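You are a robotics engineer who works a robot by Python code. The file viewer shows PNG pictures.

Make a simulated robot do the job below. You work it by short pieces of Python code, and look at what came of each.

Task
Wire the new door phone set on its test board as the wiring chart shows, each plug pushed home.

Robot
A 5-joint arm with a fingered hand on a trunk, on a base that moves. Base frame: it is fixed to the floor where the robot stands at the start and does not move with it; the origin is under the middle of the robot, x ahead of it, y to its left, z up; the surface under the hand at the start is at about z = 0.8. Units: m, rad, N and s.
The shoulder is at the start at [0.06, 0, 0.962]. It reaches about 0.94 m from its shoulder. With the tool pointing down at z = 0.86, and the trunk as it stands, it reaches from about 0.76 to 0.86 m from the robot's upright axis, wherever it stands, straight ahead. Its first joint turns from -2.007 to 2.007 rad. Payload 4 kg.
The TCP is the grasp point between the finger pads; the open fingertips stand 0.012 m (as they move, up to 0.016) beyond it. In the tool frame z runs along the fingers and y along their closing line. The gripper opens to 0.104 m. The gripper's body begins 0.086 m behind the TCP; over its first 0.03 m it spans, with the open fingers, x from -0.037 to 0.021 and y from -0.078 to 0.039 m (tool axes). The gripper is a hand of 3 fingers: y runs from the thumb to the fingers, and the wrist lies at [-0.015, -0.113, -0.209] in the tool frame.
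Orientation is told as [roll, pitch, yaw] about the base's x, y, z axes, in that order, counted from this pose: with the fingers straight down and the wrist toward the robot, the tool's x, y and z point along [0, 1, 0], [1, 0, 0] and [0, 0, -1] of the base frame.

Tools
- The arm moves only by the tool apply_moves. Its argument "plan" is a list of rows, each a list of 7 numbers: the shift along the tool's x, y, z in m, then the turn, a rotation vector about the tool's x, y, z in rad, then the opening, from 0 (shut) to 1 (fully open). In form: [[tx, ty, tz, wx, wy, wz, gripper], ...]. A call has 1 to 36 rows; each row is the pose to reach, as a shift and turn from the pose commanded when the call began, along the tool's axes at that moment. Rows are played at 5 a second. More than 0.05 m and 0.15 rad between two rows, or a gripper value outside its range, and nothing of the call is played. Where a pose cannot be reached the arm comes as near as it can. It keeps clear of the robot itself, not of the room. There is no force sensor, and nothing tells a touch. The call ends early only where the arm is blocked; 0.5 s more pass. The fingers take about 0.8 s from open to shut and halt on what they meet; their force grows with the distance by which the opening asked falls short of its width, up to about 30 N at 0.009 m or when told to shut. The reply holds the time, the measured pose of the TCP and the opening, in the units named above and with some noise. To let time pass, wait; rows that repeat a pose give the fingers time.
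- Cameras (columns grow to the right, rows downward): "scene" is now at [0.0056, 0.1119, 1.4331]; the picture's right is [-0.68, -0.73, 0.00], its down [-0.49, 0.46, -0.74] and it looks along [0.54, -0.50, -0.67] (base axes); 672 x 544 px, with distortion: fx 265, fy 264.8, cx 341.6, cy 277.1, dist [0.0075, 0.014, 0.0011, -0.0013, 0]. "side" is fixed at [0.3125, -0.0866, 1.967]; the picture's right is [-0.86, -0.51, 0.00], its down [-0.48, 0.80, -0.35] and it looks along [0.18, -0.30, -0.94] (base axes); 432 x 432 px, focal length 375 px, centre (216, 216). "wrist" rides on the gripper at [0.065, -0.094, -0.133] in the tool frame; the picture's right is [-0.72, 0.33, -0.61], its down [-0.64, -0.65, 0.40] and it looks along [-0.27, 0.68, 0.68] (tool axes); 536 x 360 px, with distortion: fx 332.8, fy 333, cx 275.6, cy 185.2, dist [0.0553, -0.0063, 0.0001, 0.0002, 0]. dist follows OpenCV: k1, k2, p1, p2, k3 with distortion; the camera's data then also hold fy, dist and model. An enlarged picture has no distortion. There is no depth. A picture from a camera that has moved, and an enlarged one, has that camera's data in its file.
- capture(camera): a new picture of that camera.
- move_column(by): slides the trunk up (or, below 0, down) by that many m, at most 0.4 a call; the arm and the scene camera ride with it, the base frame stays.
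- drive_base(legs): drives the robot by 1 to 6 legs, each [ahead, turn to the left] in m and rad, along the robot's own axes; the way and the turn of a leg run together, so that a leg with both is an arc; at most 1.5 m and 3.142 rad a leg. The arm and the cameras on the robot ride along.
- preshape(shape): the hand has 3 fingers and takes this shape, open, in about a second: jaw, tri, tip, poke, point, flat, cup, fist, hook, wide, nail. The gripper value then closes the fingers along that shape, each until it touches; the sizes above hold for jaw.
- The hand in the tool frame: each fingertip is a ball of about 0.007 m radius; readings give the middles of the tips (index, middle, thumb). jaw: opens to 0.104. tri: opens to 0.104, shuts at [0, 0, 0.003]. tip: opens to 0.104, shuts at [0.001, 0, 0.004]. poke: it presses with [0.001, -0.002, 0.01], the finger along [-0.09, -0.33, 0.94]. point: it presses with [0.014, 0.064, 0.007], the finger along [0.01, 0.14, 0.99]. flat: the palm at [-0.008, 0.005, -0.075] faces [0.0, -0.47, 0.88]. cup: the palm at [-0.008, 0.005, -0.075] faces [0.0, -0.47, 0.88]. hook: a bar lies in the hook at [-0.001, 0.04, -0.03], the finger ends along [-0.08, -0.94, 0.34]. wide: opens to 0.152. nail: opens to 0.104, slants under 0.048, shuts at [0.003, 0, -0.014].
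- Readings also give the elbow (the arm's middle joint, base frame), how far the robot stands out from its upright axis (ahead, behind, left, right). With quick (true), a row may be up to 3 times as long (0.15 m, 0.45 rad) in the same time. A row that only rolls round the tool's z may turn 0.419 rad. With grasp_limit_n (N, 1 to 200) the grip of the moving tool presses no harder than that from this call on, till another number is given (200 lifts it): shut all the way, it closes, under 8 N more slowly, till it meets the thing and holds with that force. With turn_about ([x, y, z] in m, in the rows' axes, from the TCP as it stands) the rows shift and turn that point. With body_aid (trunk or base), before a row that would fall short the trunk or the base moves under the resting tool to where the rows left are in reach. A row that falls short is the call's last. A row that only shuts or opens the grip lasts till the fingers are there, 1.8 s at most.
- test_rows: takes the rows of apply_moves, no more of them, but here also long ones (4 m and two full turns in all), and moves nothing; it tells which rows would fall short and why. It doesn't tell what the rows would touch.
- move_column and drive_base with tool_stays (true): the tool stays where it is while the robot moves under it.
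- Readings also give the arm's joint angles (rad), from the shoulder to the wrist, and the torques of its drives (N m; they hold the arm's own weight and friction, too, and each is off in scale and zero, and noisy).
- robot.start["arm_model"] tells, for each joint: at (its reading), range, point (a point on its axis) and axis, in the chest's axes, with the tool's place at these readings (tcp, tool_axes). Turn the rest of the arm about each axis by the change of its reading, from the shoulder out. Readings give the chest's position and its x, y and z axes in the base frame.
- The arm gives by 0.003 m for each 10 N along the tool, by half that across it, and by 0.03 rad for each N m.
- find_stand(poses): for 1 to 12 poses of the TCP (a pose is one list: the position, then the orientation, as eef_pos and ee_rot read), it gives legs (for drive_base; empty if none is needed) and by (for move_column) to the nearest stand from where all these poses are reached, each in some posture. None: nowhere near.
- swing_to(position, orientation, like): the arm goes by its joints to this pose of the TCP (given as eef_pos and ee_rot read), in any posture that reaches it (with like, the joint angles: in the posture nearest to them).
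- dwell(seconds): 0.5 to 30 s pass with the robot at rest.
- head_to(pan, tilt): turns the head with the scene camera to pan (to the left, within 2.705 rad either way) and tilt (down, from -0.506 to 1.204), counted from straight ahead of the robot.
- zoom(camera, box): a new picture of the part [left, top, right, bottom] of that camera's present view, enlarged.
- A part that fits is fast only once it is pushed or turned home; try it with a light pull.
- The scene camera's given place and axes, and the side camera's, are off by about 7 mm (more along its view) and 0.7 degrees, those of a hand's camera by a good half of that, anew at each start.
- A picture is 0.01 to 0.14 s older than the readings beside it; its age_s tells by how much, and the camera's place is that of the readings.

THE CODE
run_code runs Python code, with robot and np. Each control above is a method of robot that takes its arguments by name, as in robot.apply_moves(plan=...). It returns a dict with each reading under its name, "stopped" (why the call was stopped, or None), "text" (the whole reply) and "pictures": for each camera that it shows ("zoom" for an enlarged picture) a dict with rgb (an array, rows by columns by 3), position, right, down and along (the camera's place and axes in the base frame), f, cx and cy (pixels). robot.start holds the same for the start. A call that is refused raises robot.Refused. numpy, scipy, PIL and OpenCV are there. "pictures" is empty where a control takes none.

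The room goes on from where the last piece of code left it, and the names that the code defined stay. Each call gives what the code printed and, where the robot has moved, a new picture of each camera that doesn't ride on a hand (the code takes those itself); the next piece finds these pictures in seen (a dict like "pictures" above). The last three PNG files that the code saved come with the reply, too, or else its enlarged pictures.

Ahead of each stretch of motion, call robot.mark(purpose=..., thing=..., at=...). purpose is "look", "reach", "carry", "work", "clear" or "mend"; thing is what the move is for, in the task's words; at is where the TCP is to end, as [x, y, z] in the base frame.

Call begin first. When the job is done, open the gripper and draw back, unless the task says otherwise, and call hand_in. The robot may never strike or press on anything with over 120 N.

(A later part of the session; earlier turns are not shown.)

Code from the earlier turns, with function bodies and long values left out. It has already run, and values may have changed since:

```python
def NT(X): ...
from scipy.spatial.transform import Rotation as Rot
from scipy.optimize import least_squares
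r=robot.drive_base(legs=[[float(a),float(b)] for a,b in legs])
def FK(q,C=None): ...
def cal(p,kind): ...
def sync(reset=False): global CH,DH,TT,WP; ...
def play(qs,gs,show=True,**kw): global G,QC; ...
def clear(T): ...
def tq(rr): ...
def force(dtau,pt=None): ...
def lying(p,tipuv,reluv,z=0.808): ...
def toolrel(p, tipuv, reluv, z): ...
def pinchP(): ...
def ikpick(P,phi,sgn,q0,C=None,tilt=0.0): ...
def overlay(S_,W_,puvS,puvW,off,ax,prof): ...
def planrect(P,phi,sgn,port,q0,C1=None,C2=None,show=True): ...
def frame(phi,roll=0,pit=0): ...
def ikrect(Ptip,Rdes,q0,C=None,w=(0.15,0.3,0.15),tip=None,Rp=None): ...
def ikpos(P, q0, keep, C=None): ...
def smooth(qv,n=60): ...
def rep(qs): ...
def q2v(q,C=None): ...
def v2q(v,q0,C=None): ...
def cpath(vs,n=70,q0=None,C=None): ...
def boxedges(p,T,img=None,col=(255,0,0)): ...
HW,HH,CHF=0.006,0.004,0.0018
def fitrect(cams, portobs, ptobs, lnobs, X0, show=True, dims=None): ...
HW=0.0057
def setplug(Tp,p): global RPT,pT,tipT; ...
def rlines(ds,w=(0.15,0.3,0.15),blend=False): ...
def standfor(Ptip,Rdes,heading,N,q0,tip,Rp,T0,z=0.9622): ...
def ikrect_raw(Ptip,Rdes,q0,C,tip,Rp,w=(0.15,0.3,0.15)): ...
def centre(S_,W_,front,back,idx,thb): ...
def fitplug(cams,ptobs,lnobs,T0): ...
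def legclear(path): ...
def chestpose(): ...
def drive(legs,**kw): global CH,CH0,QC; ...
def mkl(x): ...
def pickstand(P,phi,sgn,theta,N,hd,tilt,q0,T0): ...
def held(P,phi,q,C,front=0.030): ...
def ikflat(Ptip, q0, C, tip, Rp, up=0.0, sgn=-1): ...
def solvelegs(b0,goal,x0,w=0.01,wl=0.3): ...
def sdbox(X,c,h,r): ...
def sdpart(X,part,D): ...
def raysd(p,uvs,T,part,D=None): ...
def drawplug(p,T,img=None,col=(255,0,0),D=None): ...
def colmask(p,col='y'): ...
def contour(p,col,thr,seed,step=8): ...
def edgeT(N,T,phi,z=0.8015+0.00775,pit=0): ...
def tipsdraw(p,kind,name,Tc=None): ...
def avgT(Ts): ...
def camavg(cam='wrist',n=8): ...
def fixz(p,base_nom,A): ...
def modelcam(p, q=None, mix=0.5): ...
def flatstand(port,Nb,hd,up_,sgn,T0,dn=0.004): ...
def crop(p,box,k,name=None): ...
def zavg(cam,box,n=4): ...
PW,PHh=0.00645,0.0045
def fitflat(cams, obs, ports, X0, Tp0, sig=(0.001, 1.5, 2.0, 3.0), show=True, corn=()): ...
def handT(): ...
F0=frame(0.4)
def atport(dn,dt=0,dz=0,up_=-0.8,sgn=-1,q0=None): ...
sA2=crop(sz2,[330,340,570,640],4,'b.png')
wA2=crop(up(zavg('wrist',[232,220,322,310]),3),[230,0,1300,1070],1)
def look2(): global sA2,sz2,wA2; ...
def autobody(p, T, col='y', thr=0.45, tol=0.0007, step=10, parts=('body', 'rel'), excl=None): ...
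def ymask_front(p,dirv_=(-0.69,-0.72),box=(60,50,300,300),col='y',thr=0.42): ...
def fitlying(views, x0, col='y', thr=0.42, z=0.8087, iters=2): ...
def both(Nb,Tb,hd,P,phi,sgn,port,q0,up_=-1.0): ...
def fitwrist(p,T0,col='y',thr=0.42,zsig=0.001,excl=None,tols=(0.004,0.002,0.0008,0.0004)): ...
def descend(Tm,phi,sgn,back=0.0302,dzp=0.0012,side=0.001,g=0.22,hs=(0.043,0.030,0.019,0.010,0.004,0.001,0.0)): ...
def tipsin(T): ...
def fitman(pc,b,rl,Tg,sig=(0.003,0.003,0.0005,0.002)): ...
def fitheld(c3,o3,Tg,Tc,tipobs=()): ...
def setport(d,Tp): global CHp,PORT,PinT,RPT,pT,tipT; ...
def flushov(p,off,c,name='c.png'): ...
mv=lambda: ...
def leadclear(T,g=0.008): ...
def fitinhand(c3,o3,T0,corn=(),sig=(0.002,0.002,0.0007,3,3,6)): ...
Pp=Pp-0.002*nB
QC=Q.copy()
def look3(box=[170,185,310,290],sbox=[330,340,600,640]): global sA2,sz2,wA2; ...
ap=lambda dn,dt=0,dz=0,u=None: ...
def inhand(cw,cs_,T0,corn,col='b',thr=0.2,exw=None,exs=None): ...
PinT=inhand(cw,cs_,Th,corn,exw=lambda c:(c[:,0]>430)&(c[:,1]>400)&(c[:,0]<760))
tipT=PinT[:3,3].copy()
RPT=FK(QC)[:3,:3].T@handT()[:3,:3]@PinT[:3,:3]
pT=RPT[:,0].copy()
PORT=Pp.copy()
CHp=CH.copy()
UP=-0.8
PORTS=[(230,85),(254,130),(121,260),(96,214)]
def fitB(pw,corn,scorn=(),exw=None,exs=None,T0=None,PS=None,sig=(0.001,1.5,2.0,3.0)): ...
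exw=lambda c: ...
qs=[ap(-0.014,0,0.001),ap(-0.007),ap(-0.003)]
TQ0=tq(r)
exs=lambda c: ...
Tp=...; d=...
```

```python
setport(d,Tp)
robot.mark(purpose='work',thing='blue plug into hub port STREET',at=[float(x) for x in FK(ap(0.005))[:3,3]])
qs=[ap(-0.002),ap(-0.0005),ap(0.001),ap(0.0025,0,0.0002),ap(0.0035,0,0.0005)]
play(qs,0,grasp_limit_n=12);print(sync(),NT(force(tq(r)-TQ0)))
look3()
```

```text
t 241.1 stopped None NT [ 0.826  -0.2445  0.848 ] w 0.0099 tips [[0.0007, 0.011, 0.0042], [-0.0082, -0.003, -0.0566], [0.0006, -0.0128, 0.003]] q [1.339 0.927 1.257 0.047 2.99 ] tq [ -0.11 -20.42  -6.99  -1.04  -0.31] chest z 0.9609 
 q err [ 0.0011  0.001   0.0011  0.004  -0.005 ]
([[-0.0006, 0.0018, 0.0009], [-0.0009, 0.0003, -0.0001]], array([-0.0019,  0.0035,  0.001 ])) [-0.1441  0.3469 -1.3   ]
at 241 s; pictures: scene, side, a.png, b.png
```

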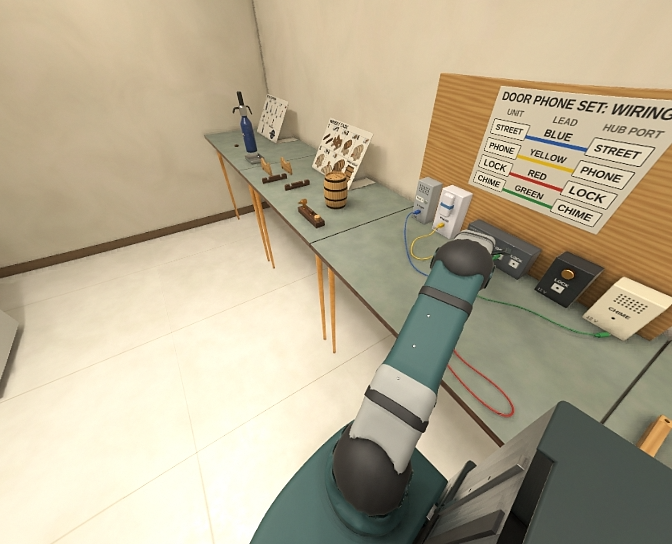

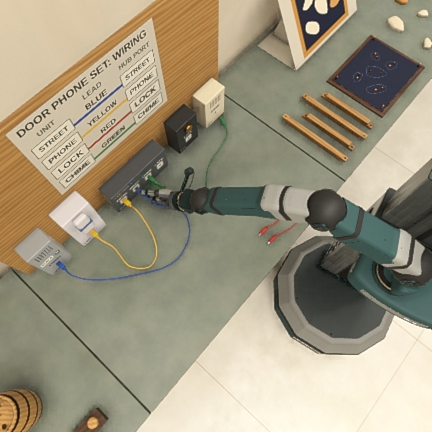

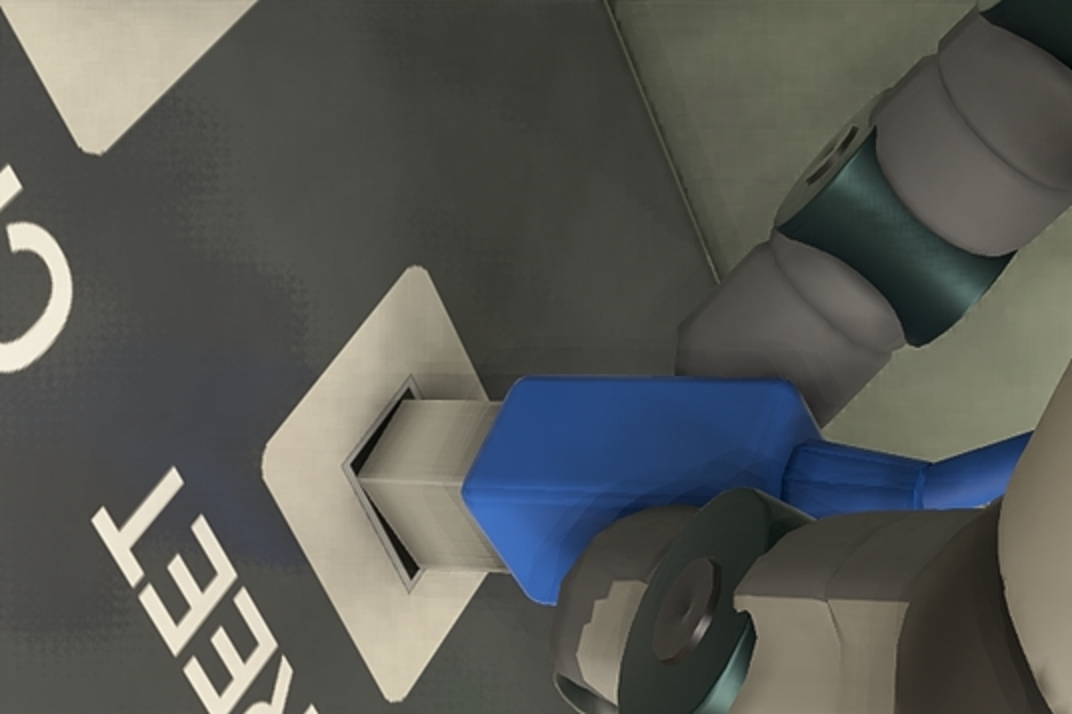

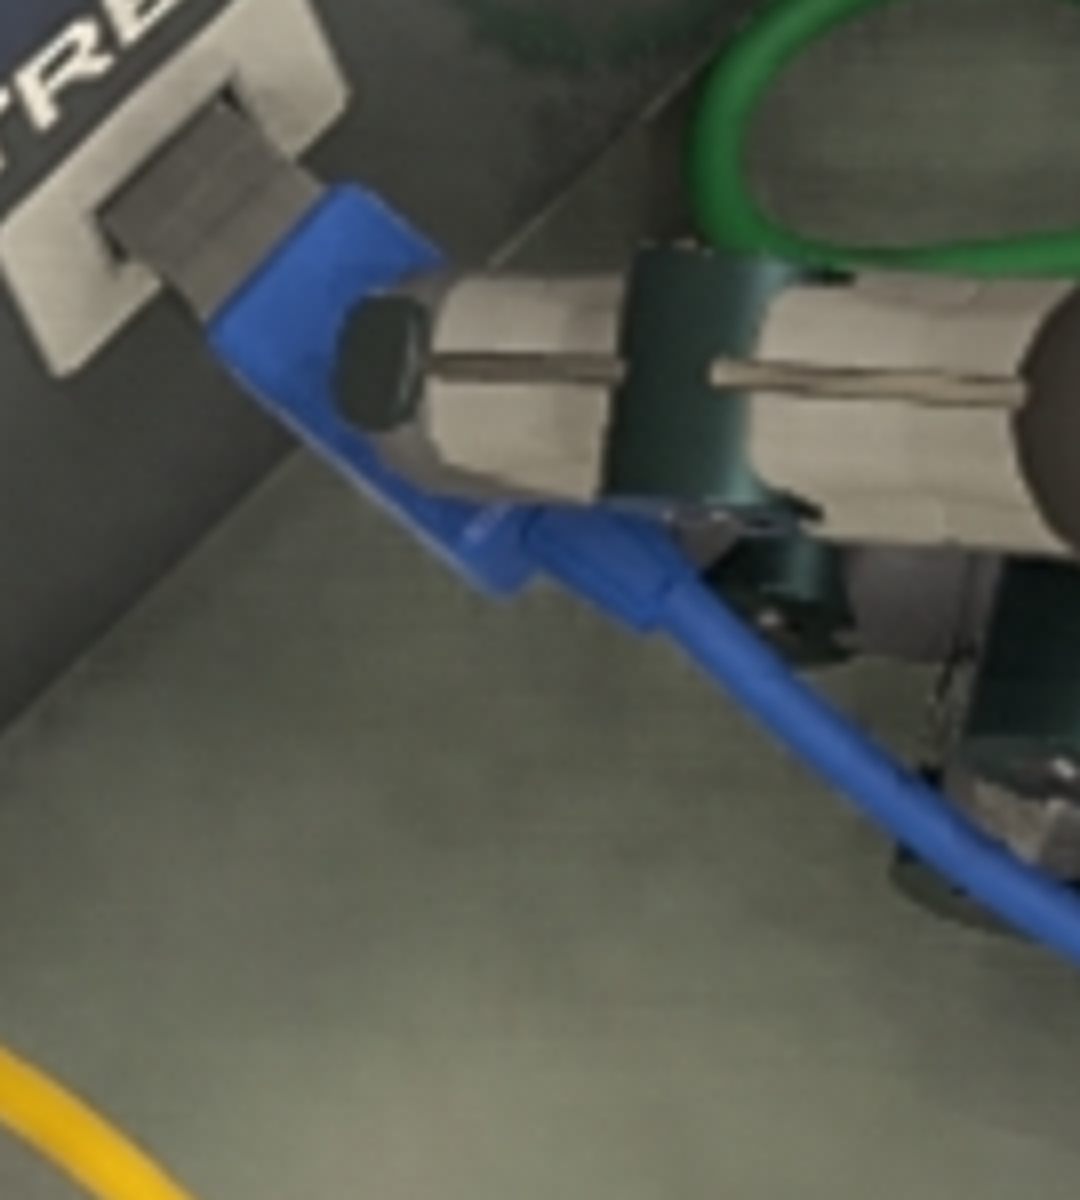

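```python
exs=lambda c:((c[:,0]>320)&(c[:,1]>255)&(c[:,1]<570)&(c[:,1]<0.85*c[:,0]+160))|(c[:,0]>655)
exw=lambda c:((c[:,0]>545)&(c[:,1]>485)&(c[:,0]<830))|((c[:,1]>505)&(c[:,0]>800))|(c[:,0]>925)
d,Tp,c=fitB([(351,467),(411,387),None,(412,581)],[],[],exw,exs,PS=[(230,85),None,(121,260),(96,214)]);tipsin(Tp)
```

```text
port [ 0.8583 -0.2388  0.8512] rms 0.43 max 3.2 9 shift in hand mm/deg [-0.1  0.7 -0.6] [-0.8  0.3 -0.1] cam off [ 0.5 -0.1]
port-tip mm [-2.55 -0.06  0.08] +- [0.13 0.17 0.18] roll,pitch(down+),yaw [-6.8 -2.5  0.5] +- [0.7 0.3 0.3]
port [ 0.8583 -0.2388  0.8512] rms 0.43 max 3.2 9 shift in hand mm/deg [-0.1  0.7 -0.6] [-0.8  0.3 -0.1] cam off [ 0.5 -0.1]
port-tip mm [-2.55 -0.06  0.08] +- [0.13 0.17 0.18] roll,pitch(down+),yaw [-6.8 -2.5  0.5] +- [0.7 0.3 0.3]
tip in plug frame mm (along, up, across) [-30.9  -2.1 -12. ]
tip in plug frame mm (along, up, across) [-31.9  -2.7  11.8]
at 241 s; pictures: a.png, b.png
```

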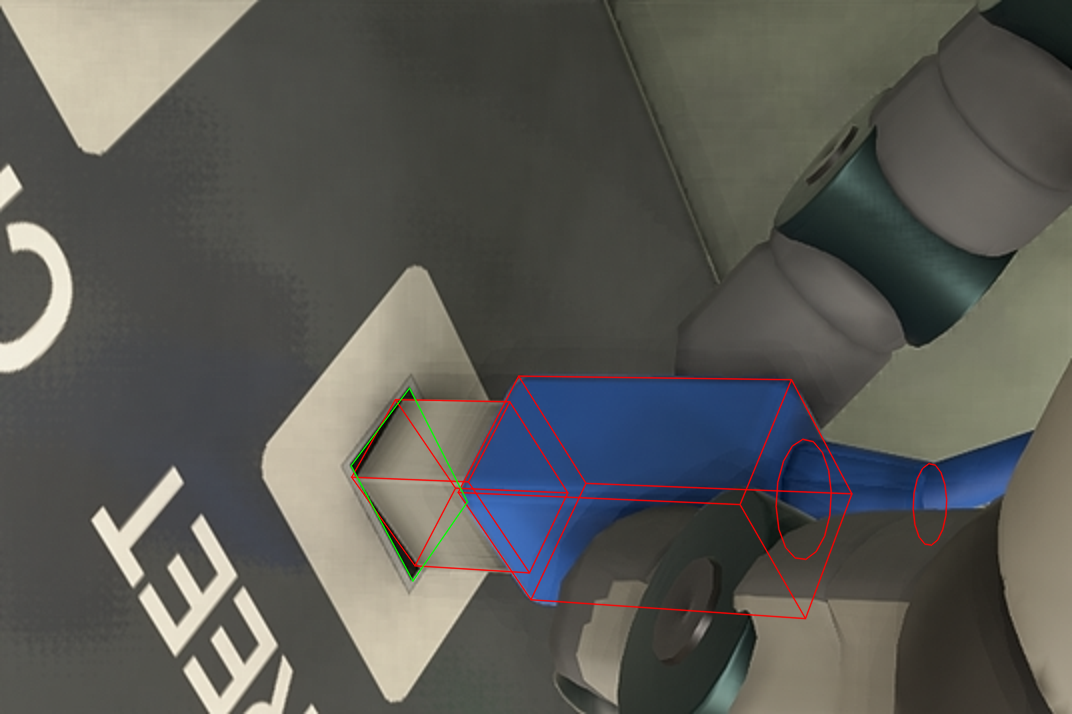

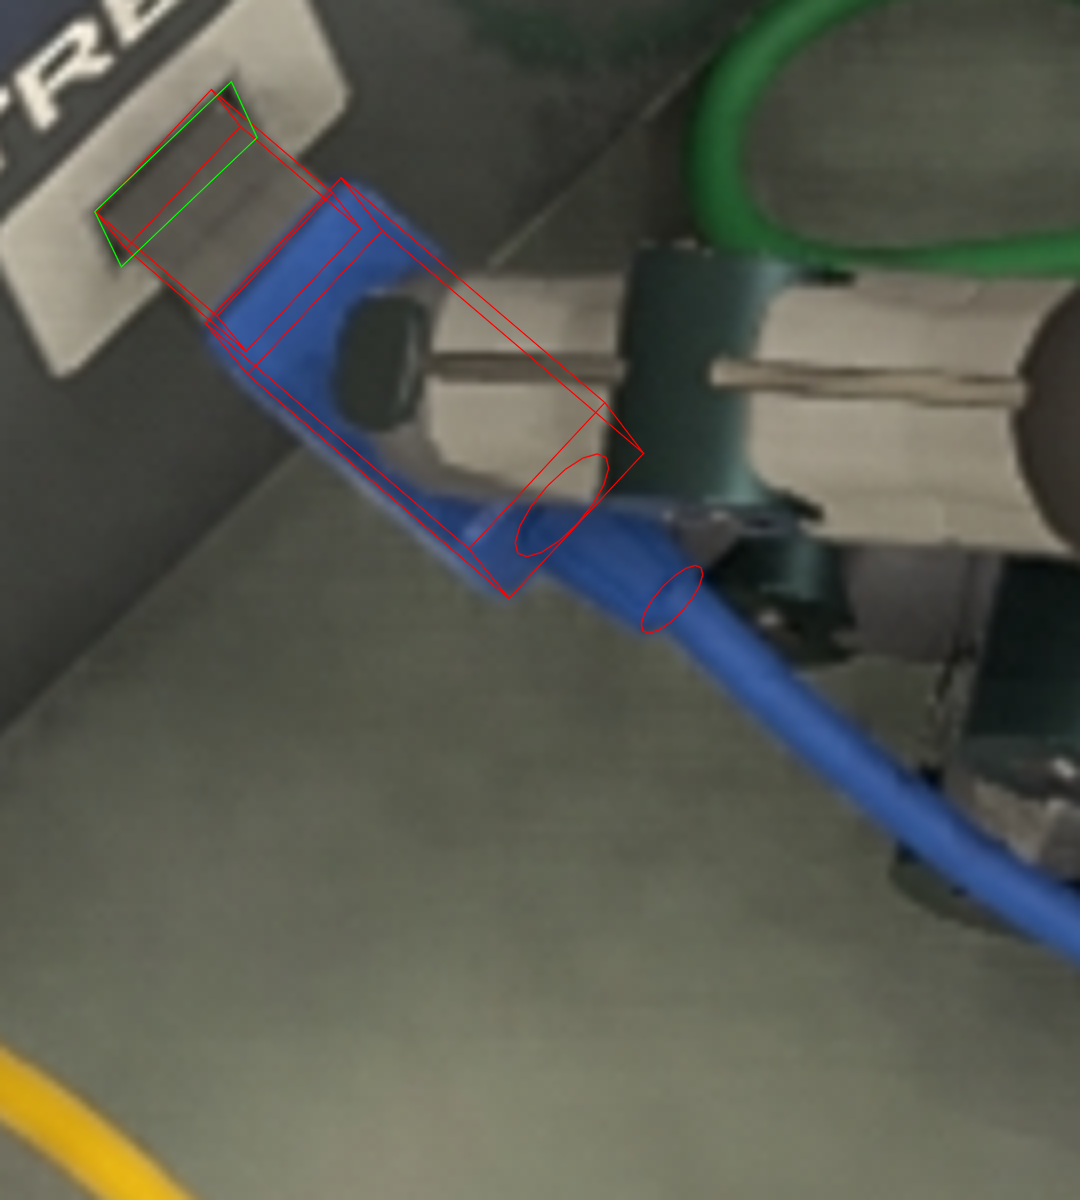

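```python
qs=[ap(0.0043,0,0.0009),ap(0.0051,0.0002,0.0012)]
play(qs,0);print(sync(),NT(force(tq(r)-TQ0)))
look3()
```

```text
t 241.9 stopped None NT [ 0.8268 -0.2439  0.8493] w 0.0093 tips [[0.0007, 0.011, 0.0042], [-0.008, -0.0026, -0.0579], [0.0001, -0.0119, 0.0029]] q [1.339 0.927 1.253 0.049 2.99 ] tq [  0.01 -20.66  -7.64  -1.24  -0.27] chest z 0.9609 
 q err [ 0.0005 -0.0025  0.0061  0.0004 -0.005 ]
([[-0.0032, 0.0016, 0.0017], [-0.0016, 0.0007, 0.0005]], array([-0.0016,  0.0017,  0.0022])) [-1.9408 -0.6382 -1.3125]
at 242 s; pictures: scene, side, a.png, b.png
```

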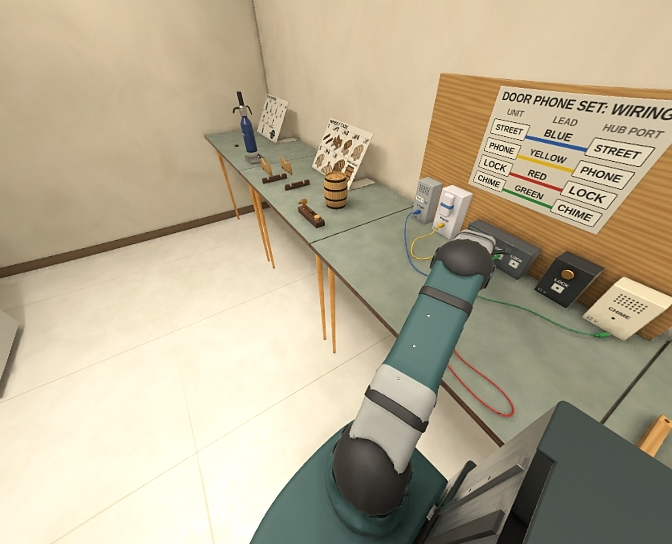

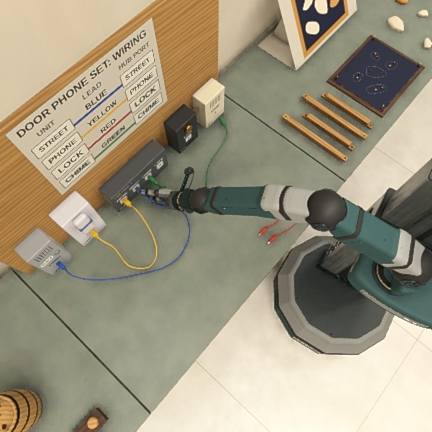

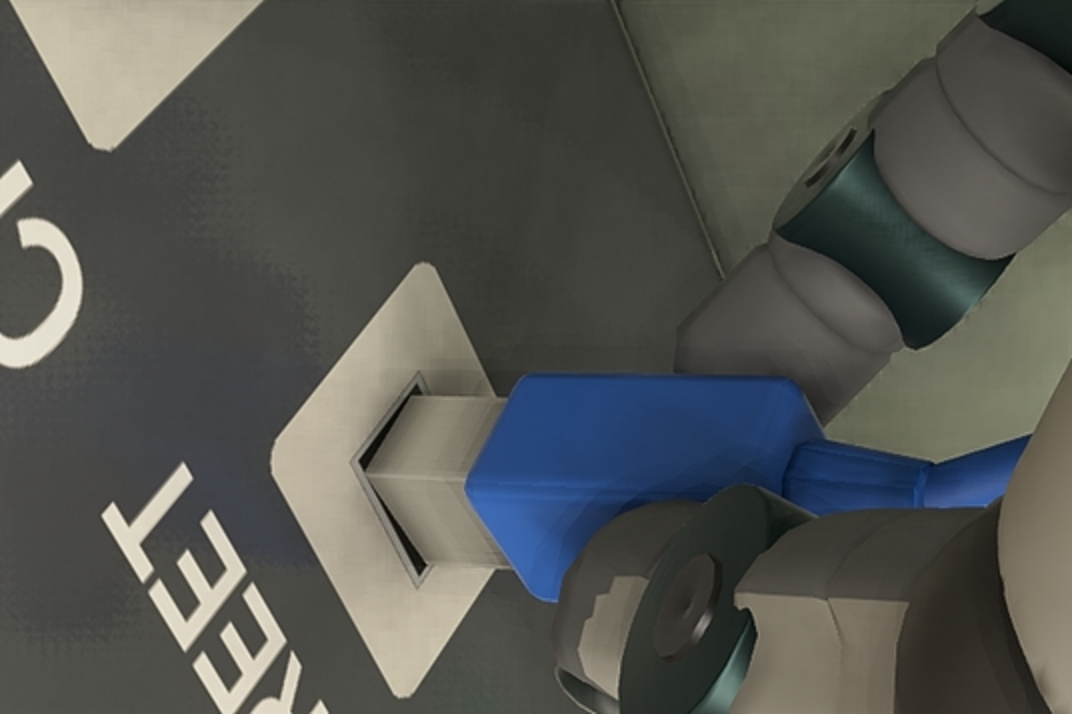

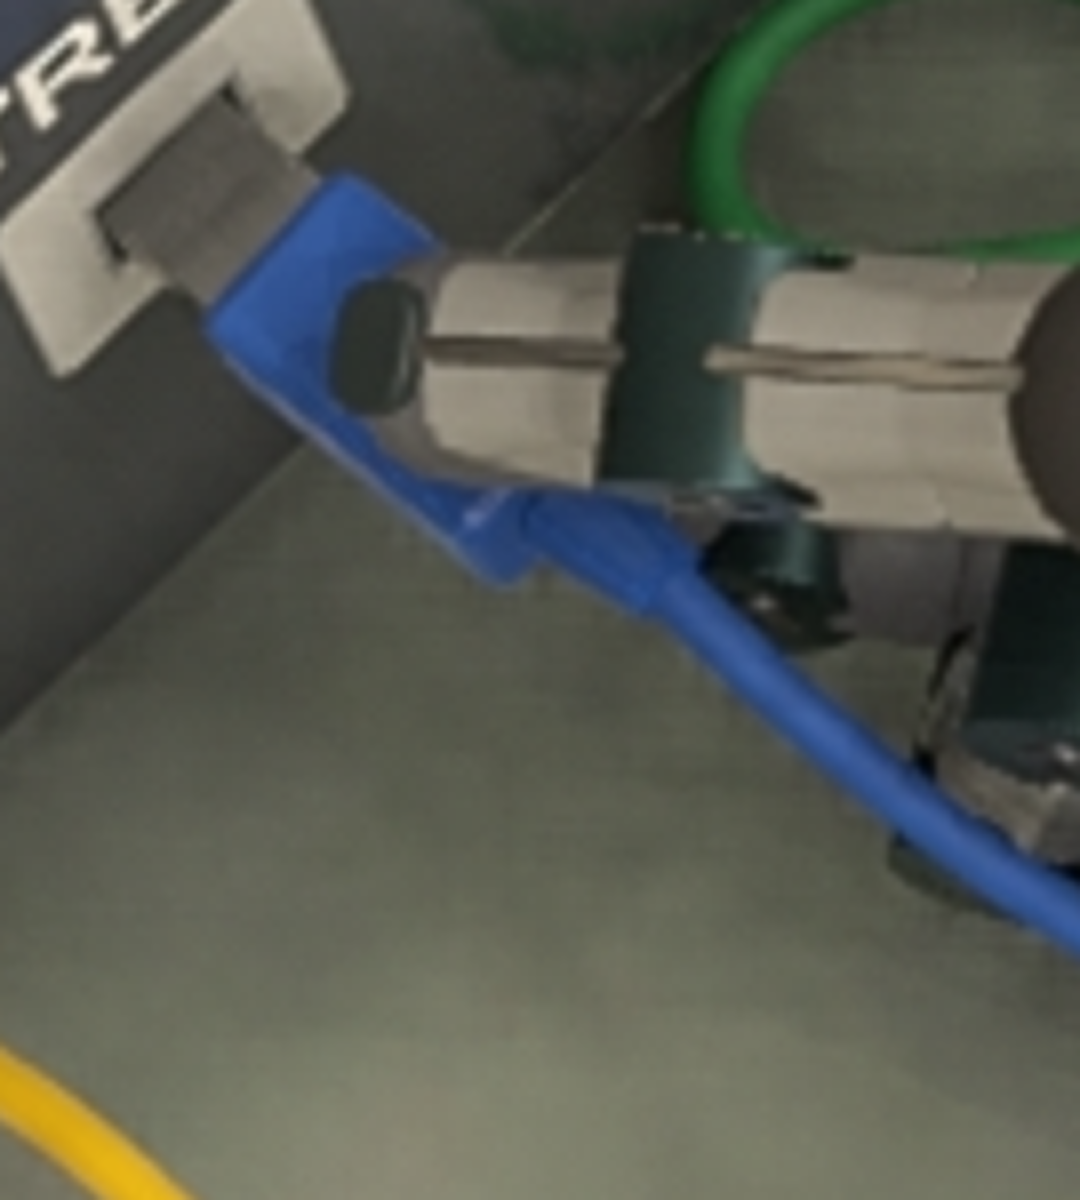

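```python
qs=[ap(0.0059,0.0002,0.0012),ap(0.0067,0.0003,0.0012)]
play(qs,0);print(sync(),NT(force(tq(r)-TQ0)))
look3()
```

```text
t 242.5 stopped None NT [ 0.8272 -0.2435  0.8488] w 0.0099 tips [[0.0017, 0.0108, 0.0042], [-0.0083, -0.0014, -0.0592], [0.0001, -0.0119, 0.0029]] q [1.337 0.93  1.246 0.054 2.99 ] tq [  0.91 -21.69  -8.42  -1.77  -0.28] chest z 0.9614 
 q err [-0.0021 -0.0041  0.008   0.0011 -0.005 ]
([[-0.0024, 0.0028, 0.0006], [-0.0027, 0.0013, -0.0]], array([-0.0026,  0.0029,  0.0041])) [-3.8468 -0.5834 -2.3579]
at 243 s; pictures: scene, side, a.png, b.png
```

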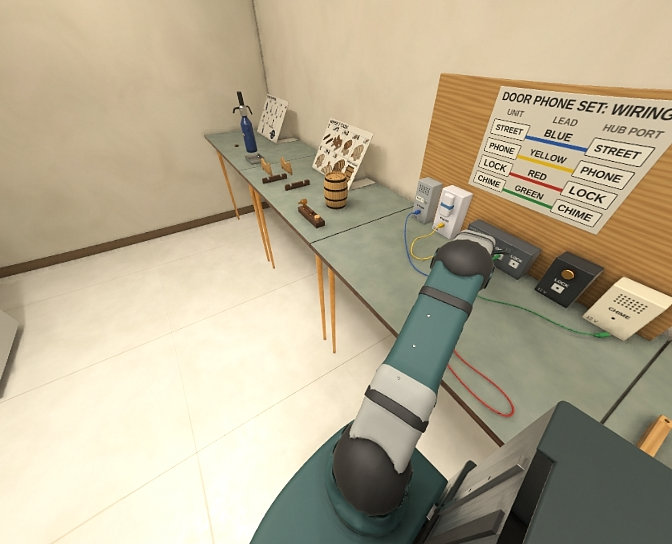

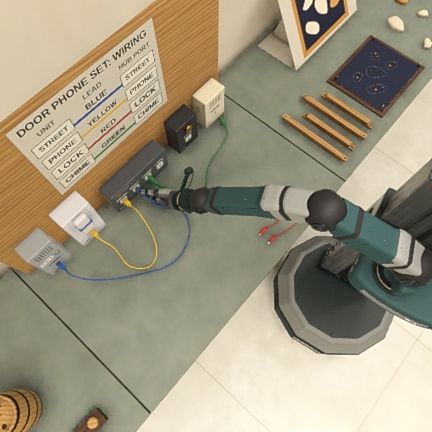

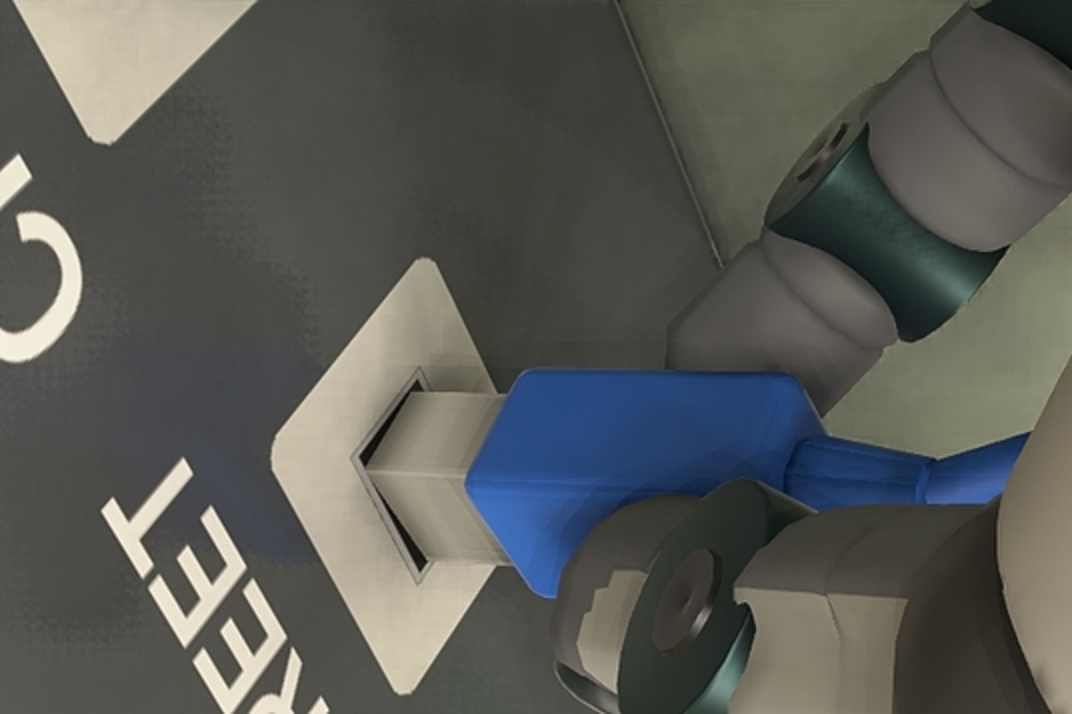

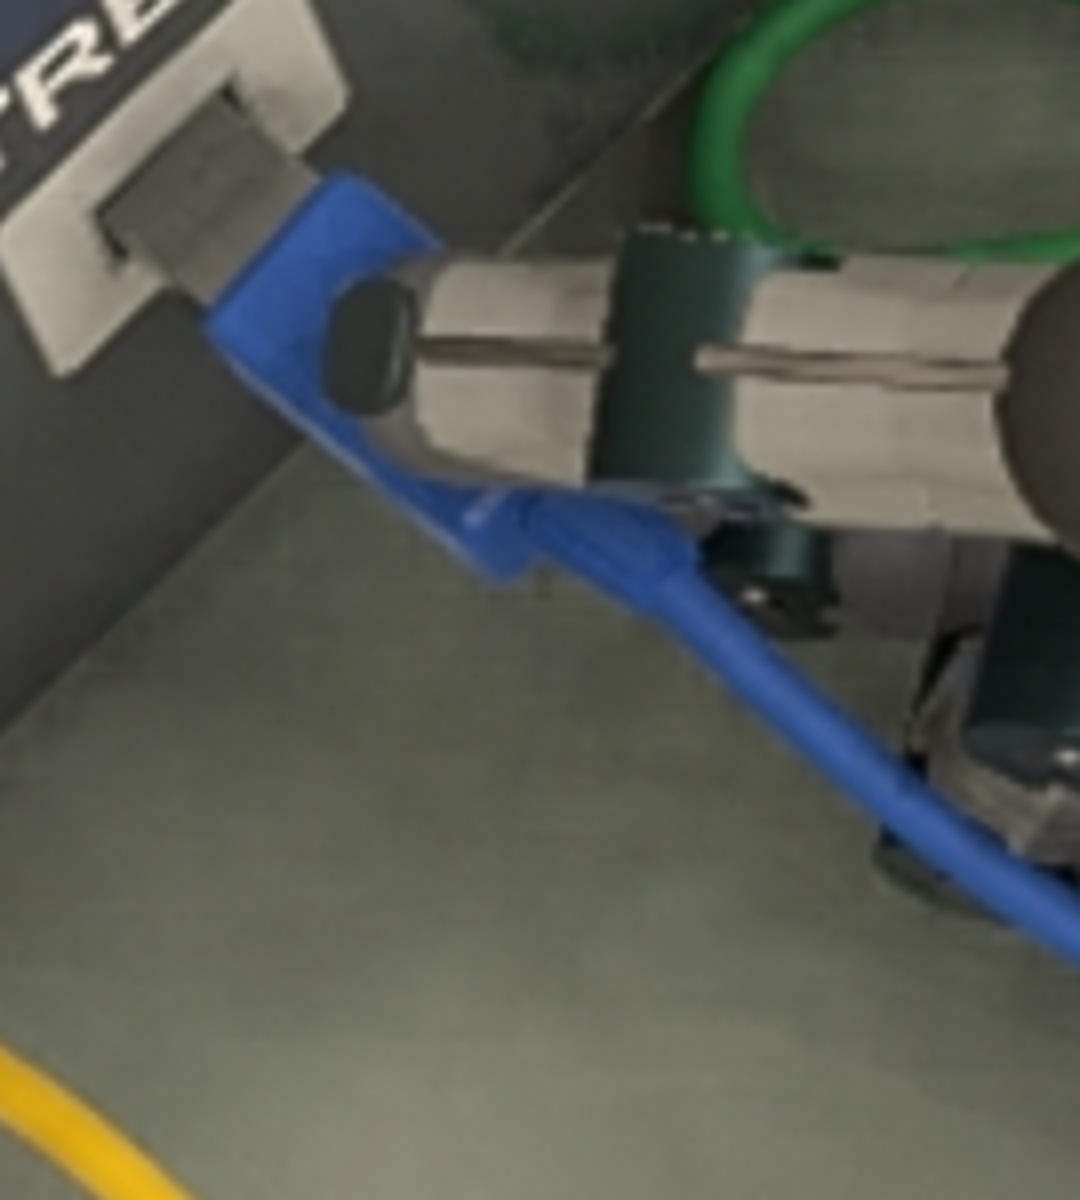

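```python
exs=lambda c:((c[:,0]>315)&(c[:,1]>242)&(c[:,1]<555)&(c[:,1]<0.85*c[:,0]+150))|(c[:,0]>655)
exw=lambda c:((c[:,0]>550)&(c[:,1]>472)&(c[:,0]<830))|((c[:,1]>497)&(c[:,0]>800))|(c[:,0]>925)
def fitB2(pw,ml,exw,exs,T0,PS=[(230,85),None,(121,260),(96,214)],sig=(0.001,2,3,3)):
    cw=cal(wA2,'wrist');cs_=cal(sA2,'side');T=T0
    for tol in (0.0008,0.0005):
        uw=autobody(cw,T,'b',0.2,tol,8,excl=exw);us=autobody(cs_,T,'b',0.2,0.0018,10,excl=exs)
        d,T,c=fitflat([(cw,0),(cs_,1)],[(0,'all',uw,2e-4),(1,'all',us,6e-4)],[(0,pw),(1,PS)],Pp,T0,sig=sig,corn=ml)
    tipsin(T);return d,T,c
ml=[(0,[-0.003,-HW,-HH],(411,392),2e-4),(0,[-0.003,-HW,HH],(369,470),2e-4),(0,[-0.003,HW,HH],(428,563),2e-4)]
d,Tp2,c=fitB2([(359,458),(420,378),None,(420,572)],ml,exw,exs,Tp)
```

```text
port [ 0.8582 -0.2388  0.8515] rms 0.47 max 2.6 9 shift in hand mm/deg [-0.  -0.5  1. ] [0.3 0.8 0.6] cam off [ 0.5 -0.1]
port-tip mm [-2.6   0.1  -0.29] +- [0.13 0.16 0.17] roll,pitch(down+),yaw [-6.5 -1.7  1. ] +- [0.6 0.3 0.3]
port [ 0.8587 -0.2383  0.851 ] rms 0.49 max 2.6 9 shift in hand mm/deg [0.5 0.  0.6] [0.5 0.8 0.8] cam off [-0.1  0.1]
port-tip mm [-2.64  0.01 -0.21] +- [0.13 0.15 0.16] roll,pitch(down+),yaw [-6.4 -1.6  1.2] +- [0.6 0.2 0.3]
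tip in plug frame mm (along, up, across) [-29.6  -2.1 -12. ]
tip in plug frame mm (along, up, across) [-31.7  -1.3  10.7]
at 243 s; pictures: a.png, b.png
```

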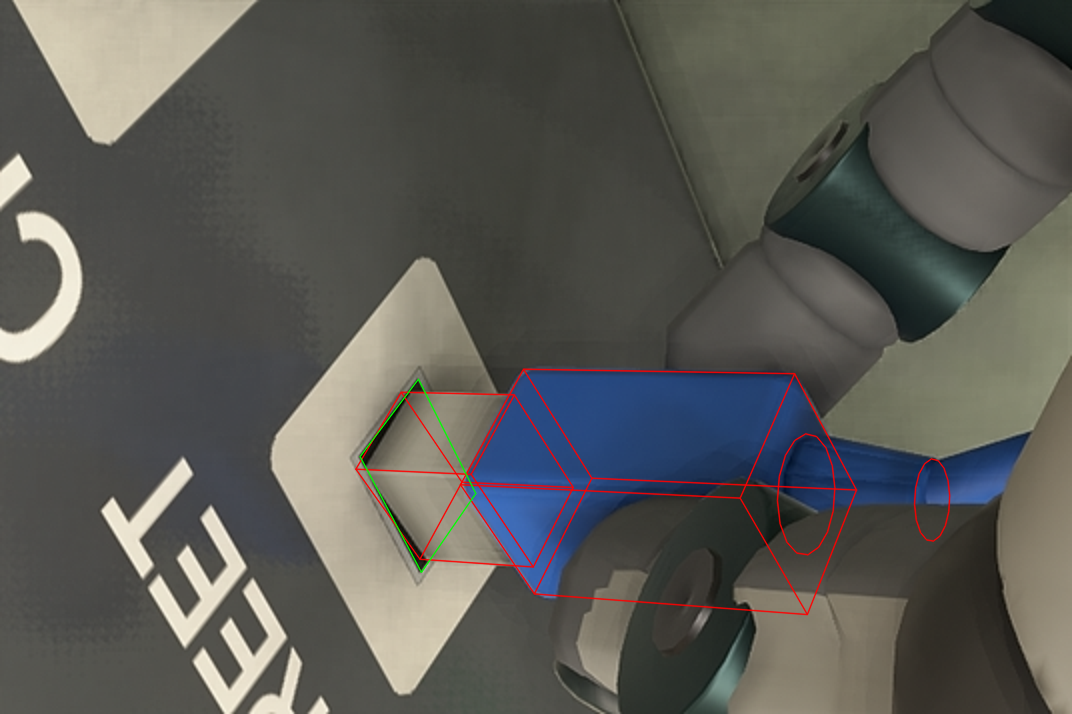

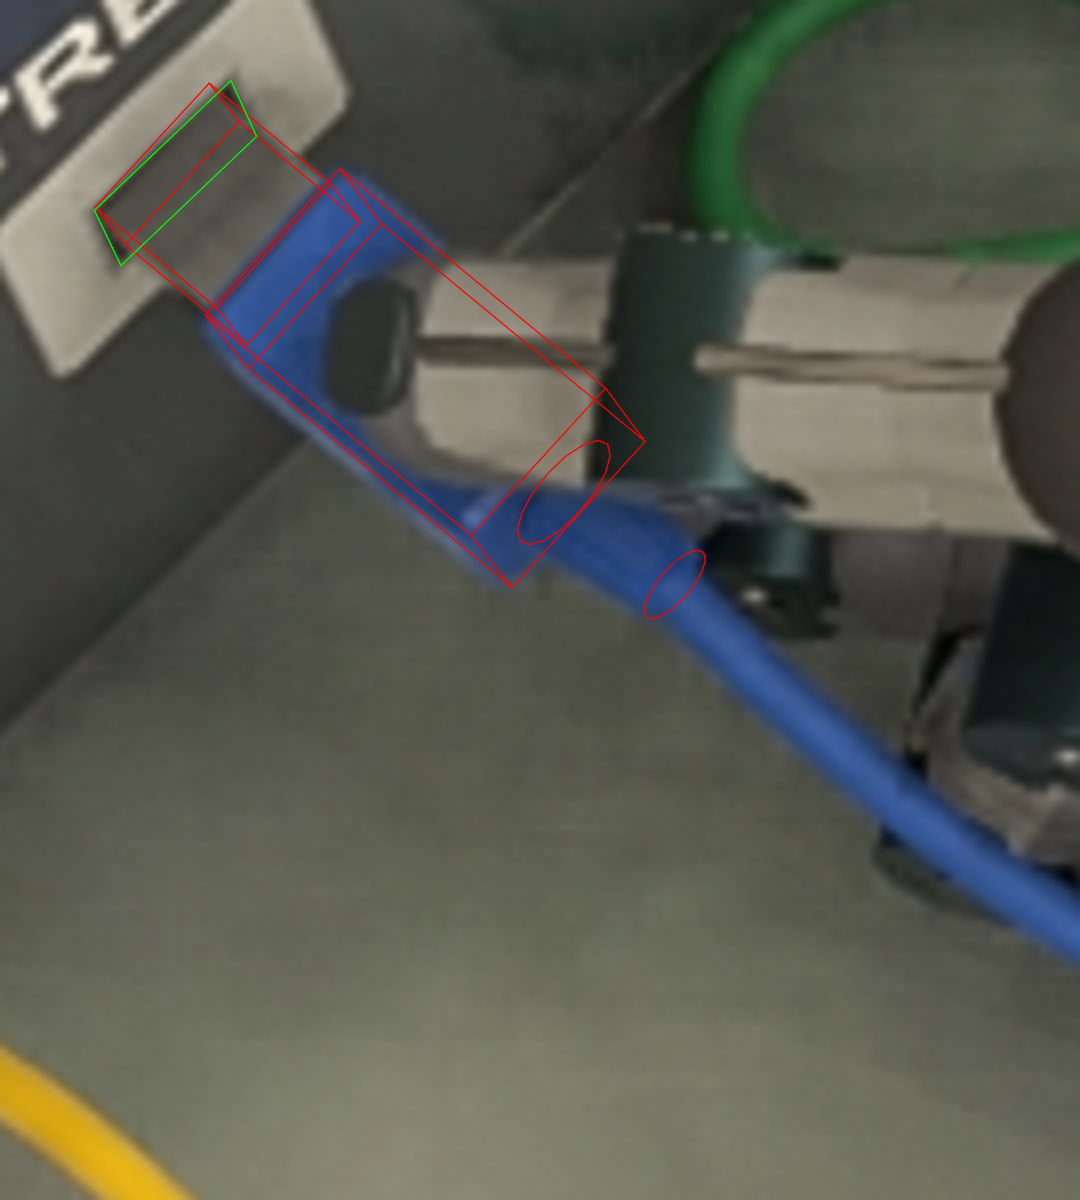

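```python
qs=[ap(0.0077,0.0,0.0015,-0.3),ap(0.0087,-0.0003,0.0018,0.2)]
print(clear(FK(qs[-1])))
play(qs,0);print(sync(),NT(force(tq(r)-TQ0)))
look3()
```

```text
(np.float64(0.0049), 5, np.float64(0.0158), 0)
t 243.1 stopped None NT [ 0.8271 -0.2441  0.848 ] w 0.0103 tips [[0.0017, 0.0108, 0.0042], [-0.0083, -0.0014, -0.0592], [0.0004, -0.0123, 0.0017]] q [1.339 0.934 1.251 0.037 2.991] tq [  2.26 -22.31  -9.87  -2.03  -0.19] chest z 0.9614 
 q err [-0.0016 -0.0054  0.0115  0.0084 -0.004 ]
([[-0.003, 0.0025, 0.0006], [-0.0049, 0.0016, -0.0008]], array([-0.0032,  0.0094,  0.0046])) [-7.8779 -1.2306 -2.5717]
at 243 s; pictures: scene, side, a.png, b.png
```

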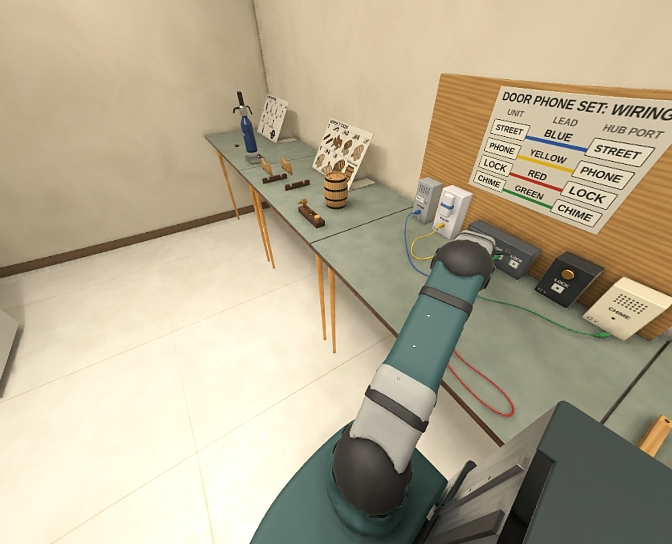

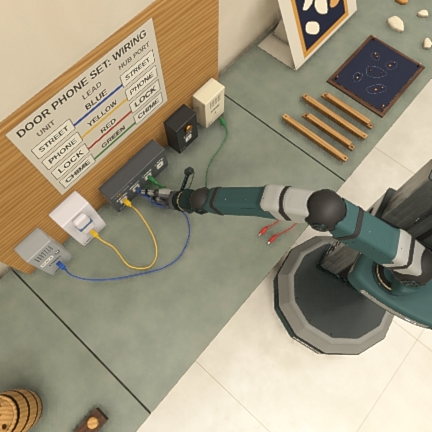

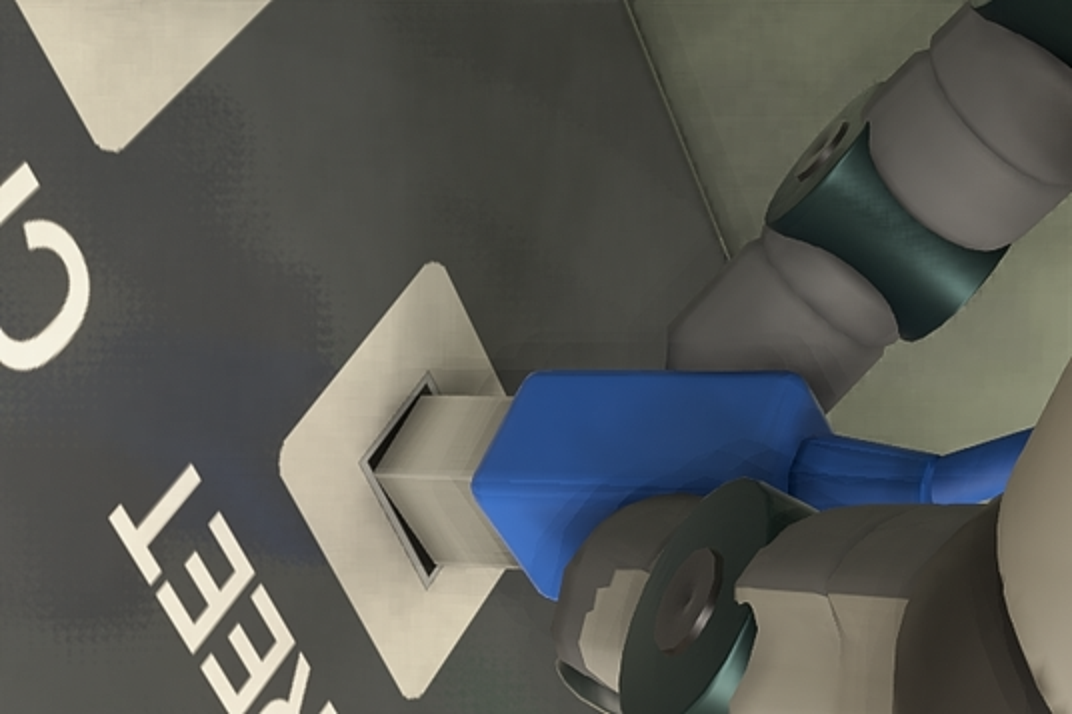

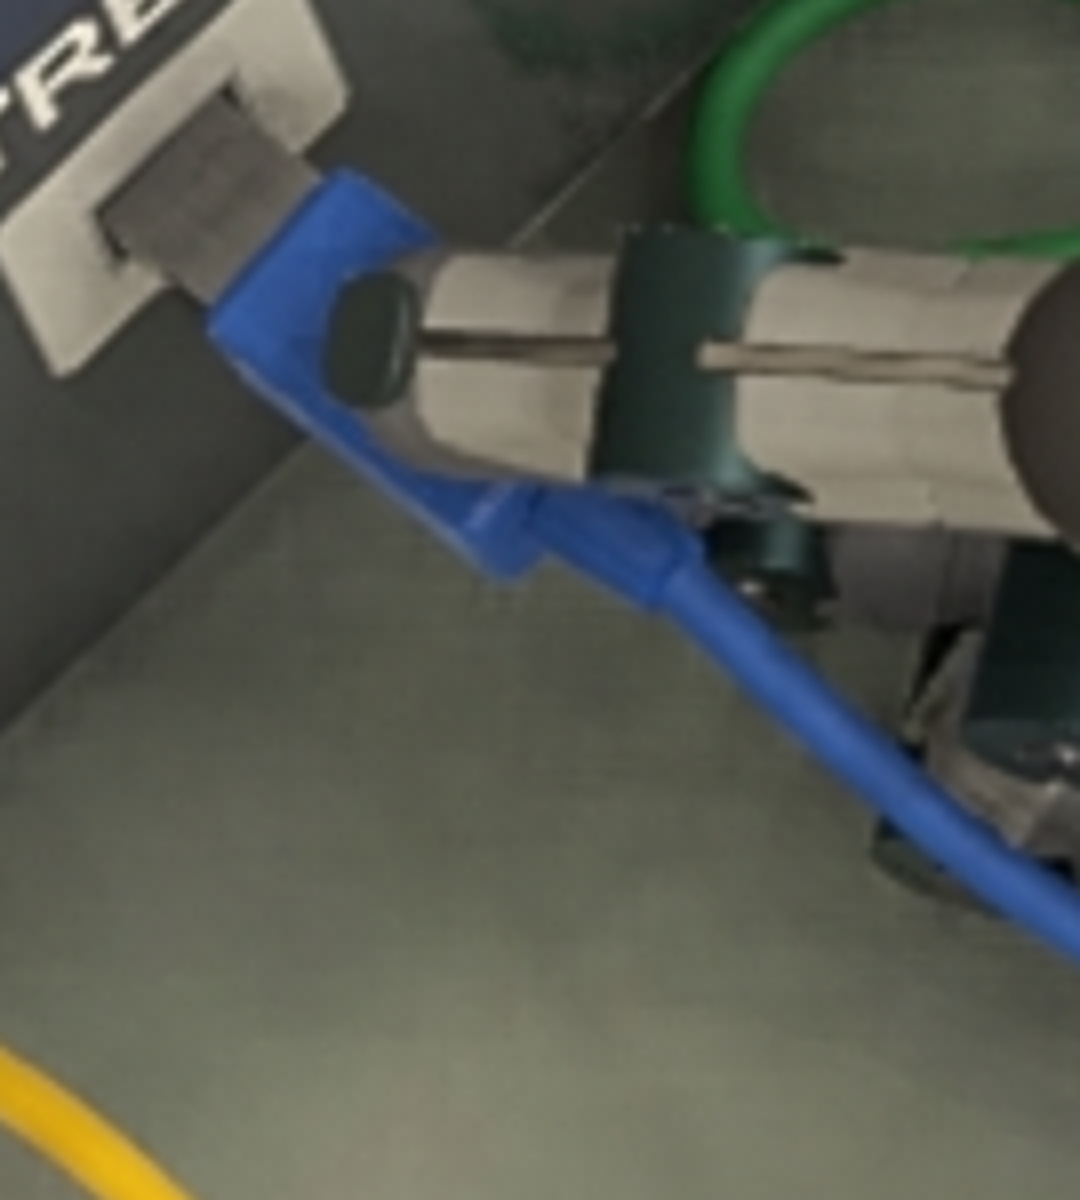

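```python
def apr(dn,dt,dz,q4,pit,q0=None):
    # plug tip at the port offset, roll joint at q4, plug pitch (down +) as given
    Pt=PORT+F0@np.array([dn,dt,dz]);q0=QC if q0 is None else q0
    def f(x):
        T=FK(np.r_[x,q4],CHp);return np.r_[(T[:3,:3]@tipT+T[:3,3]-Pt)*100,(T[:3,:3]@pT)[2]+np.sin(np.radians(pit))]
    s=least_squares(f,q0[:4],xtol=1e-13,ftol=1e-13,gtol=1e-13);q=np.r_[s.x,q4]
    return q,np.degrees(NT(Rot.from_matrix(FK(q,CHp)[:3,:3]@RPT@F0.T).as_rotvec()))
p0=-np.degrees(np.arcsin((FK(QC,CHp)[:3,:3]@pT)[2]));print(p0)
qs=[]
for q4 in (2.95,2.90,2.875,2.90,2.95,2.995):
    q,e=apr(0.008,-0.0003,0.0018,q4,p0);qs.append(q);print(q.round(3),e.round(1),clear(FK(q)))
```

```text
-3.7335962165841665
[1.343 0.936 1.237 0.048 2.95 ] [-7.6 -3.9  1.9] (np.float64(0.0062), 5, np.float64(0.0174), 0)
[1.347 0.935 1.231 0.07  2.9  ] [-10.   -4.1   3.5] (np.float64(0.0074), 5, np.float64(0.0172), 0)
[1.349 0.935 1.228 0.08  2.875] [-11.1  -4.3   4.3] (np.float64(0.0081), 5, np.float64(0.0171), 0)
[1.347 0.935 1.231 0.07  2.9  ] [-10.   -4.1   3.5] (np.float64(0.0074), 5, np.float64(0.0172), 0)
[1.343 0.936 1.237 0.048 2.95 ] [-7.6 -3.9  1.9] (np.float64(0.0062), 5, np.float64(0.0174), 0)
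[1.34  0.937 1.243 0.027 2.995] [-5.5 -3.8  0.5] (np.float64(0.005), 5, np.float64(0.0175), 0)
at 243 s; pictures: none, as the robot has not moved
```

```python
play(qs,0,grasp_limit_n=8);print(sync(),NT(force(tq(r)-TQ0)))
look3()
```

```text
t 244.7 stopped None NT [ 0.8279 -0.2445  0.8493] w 0.0102 tips [[0.0004, 0.0118, 0.0038], [-0.0083, -0.0014, -0.0592], [0.0004, -0.0123, 0.0017]] q [1.339 0.934 1.255 0.023 2.993] tq [  1.13 -21.76  -9.24  -1.97  -0.32] chest z 0.9614 
 q err [-0.0013 -0.0034  0.0117 -0.0038 -0.002 ]
([[-0.0026, 0.0015, 0.0007], [-0.0035, 0.0009, 0.0005]], array([-0.0003,  0.0009,  0.001 ])) [-6.6944 -2.121  -1.9926]
at 245 s; pictures: scene, side, a.png, b.png
```

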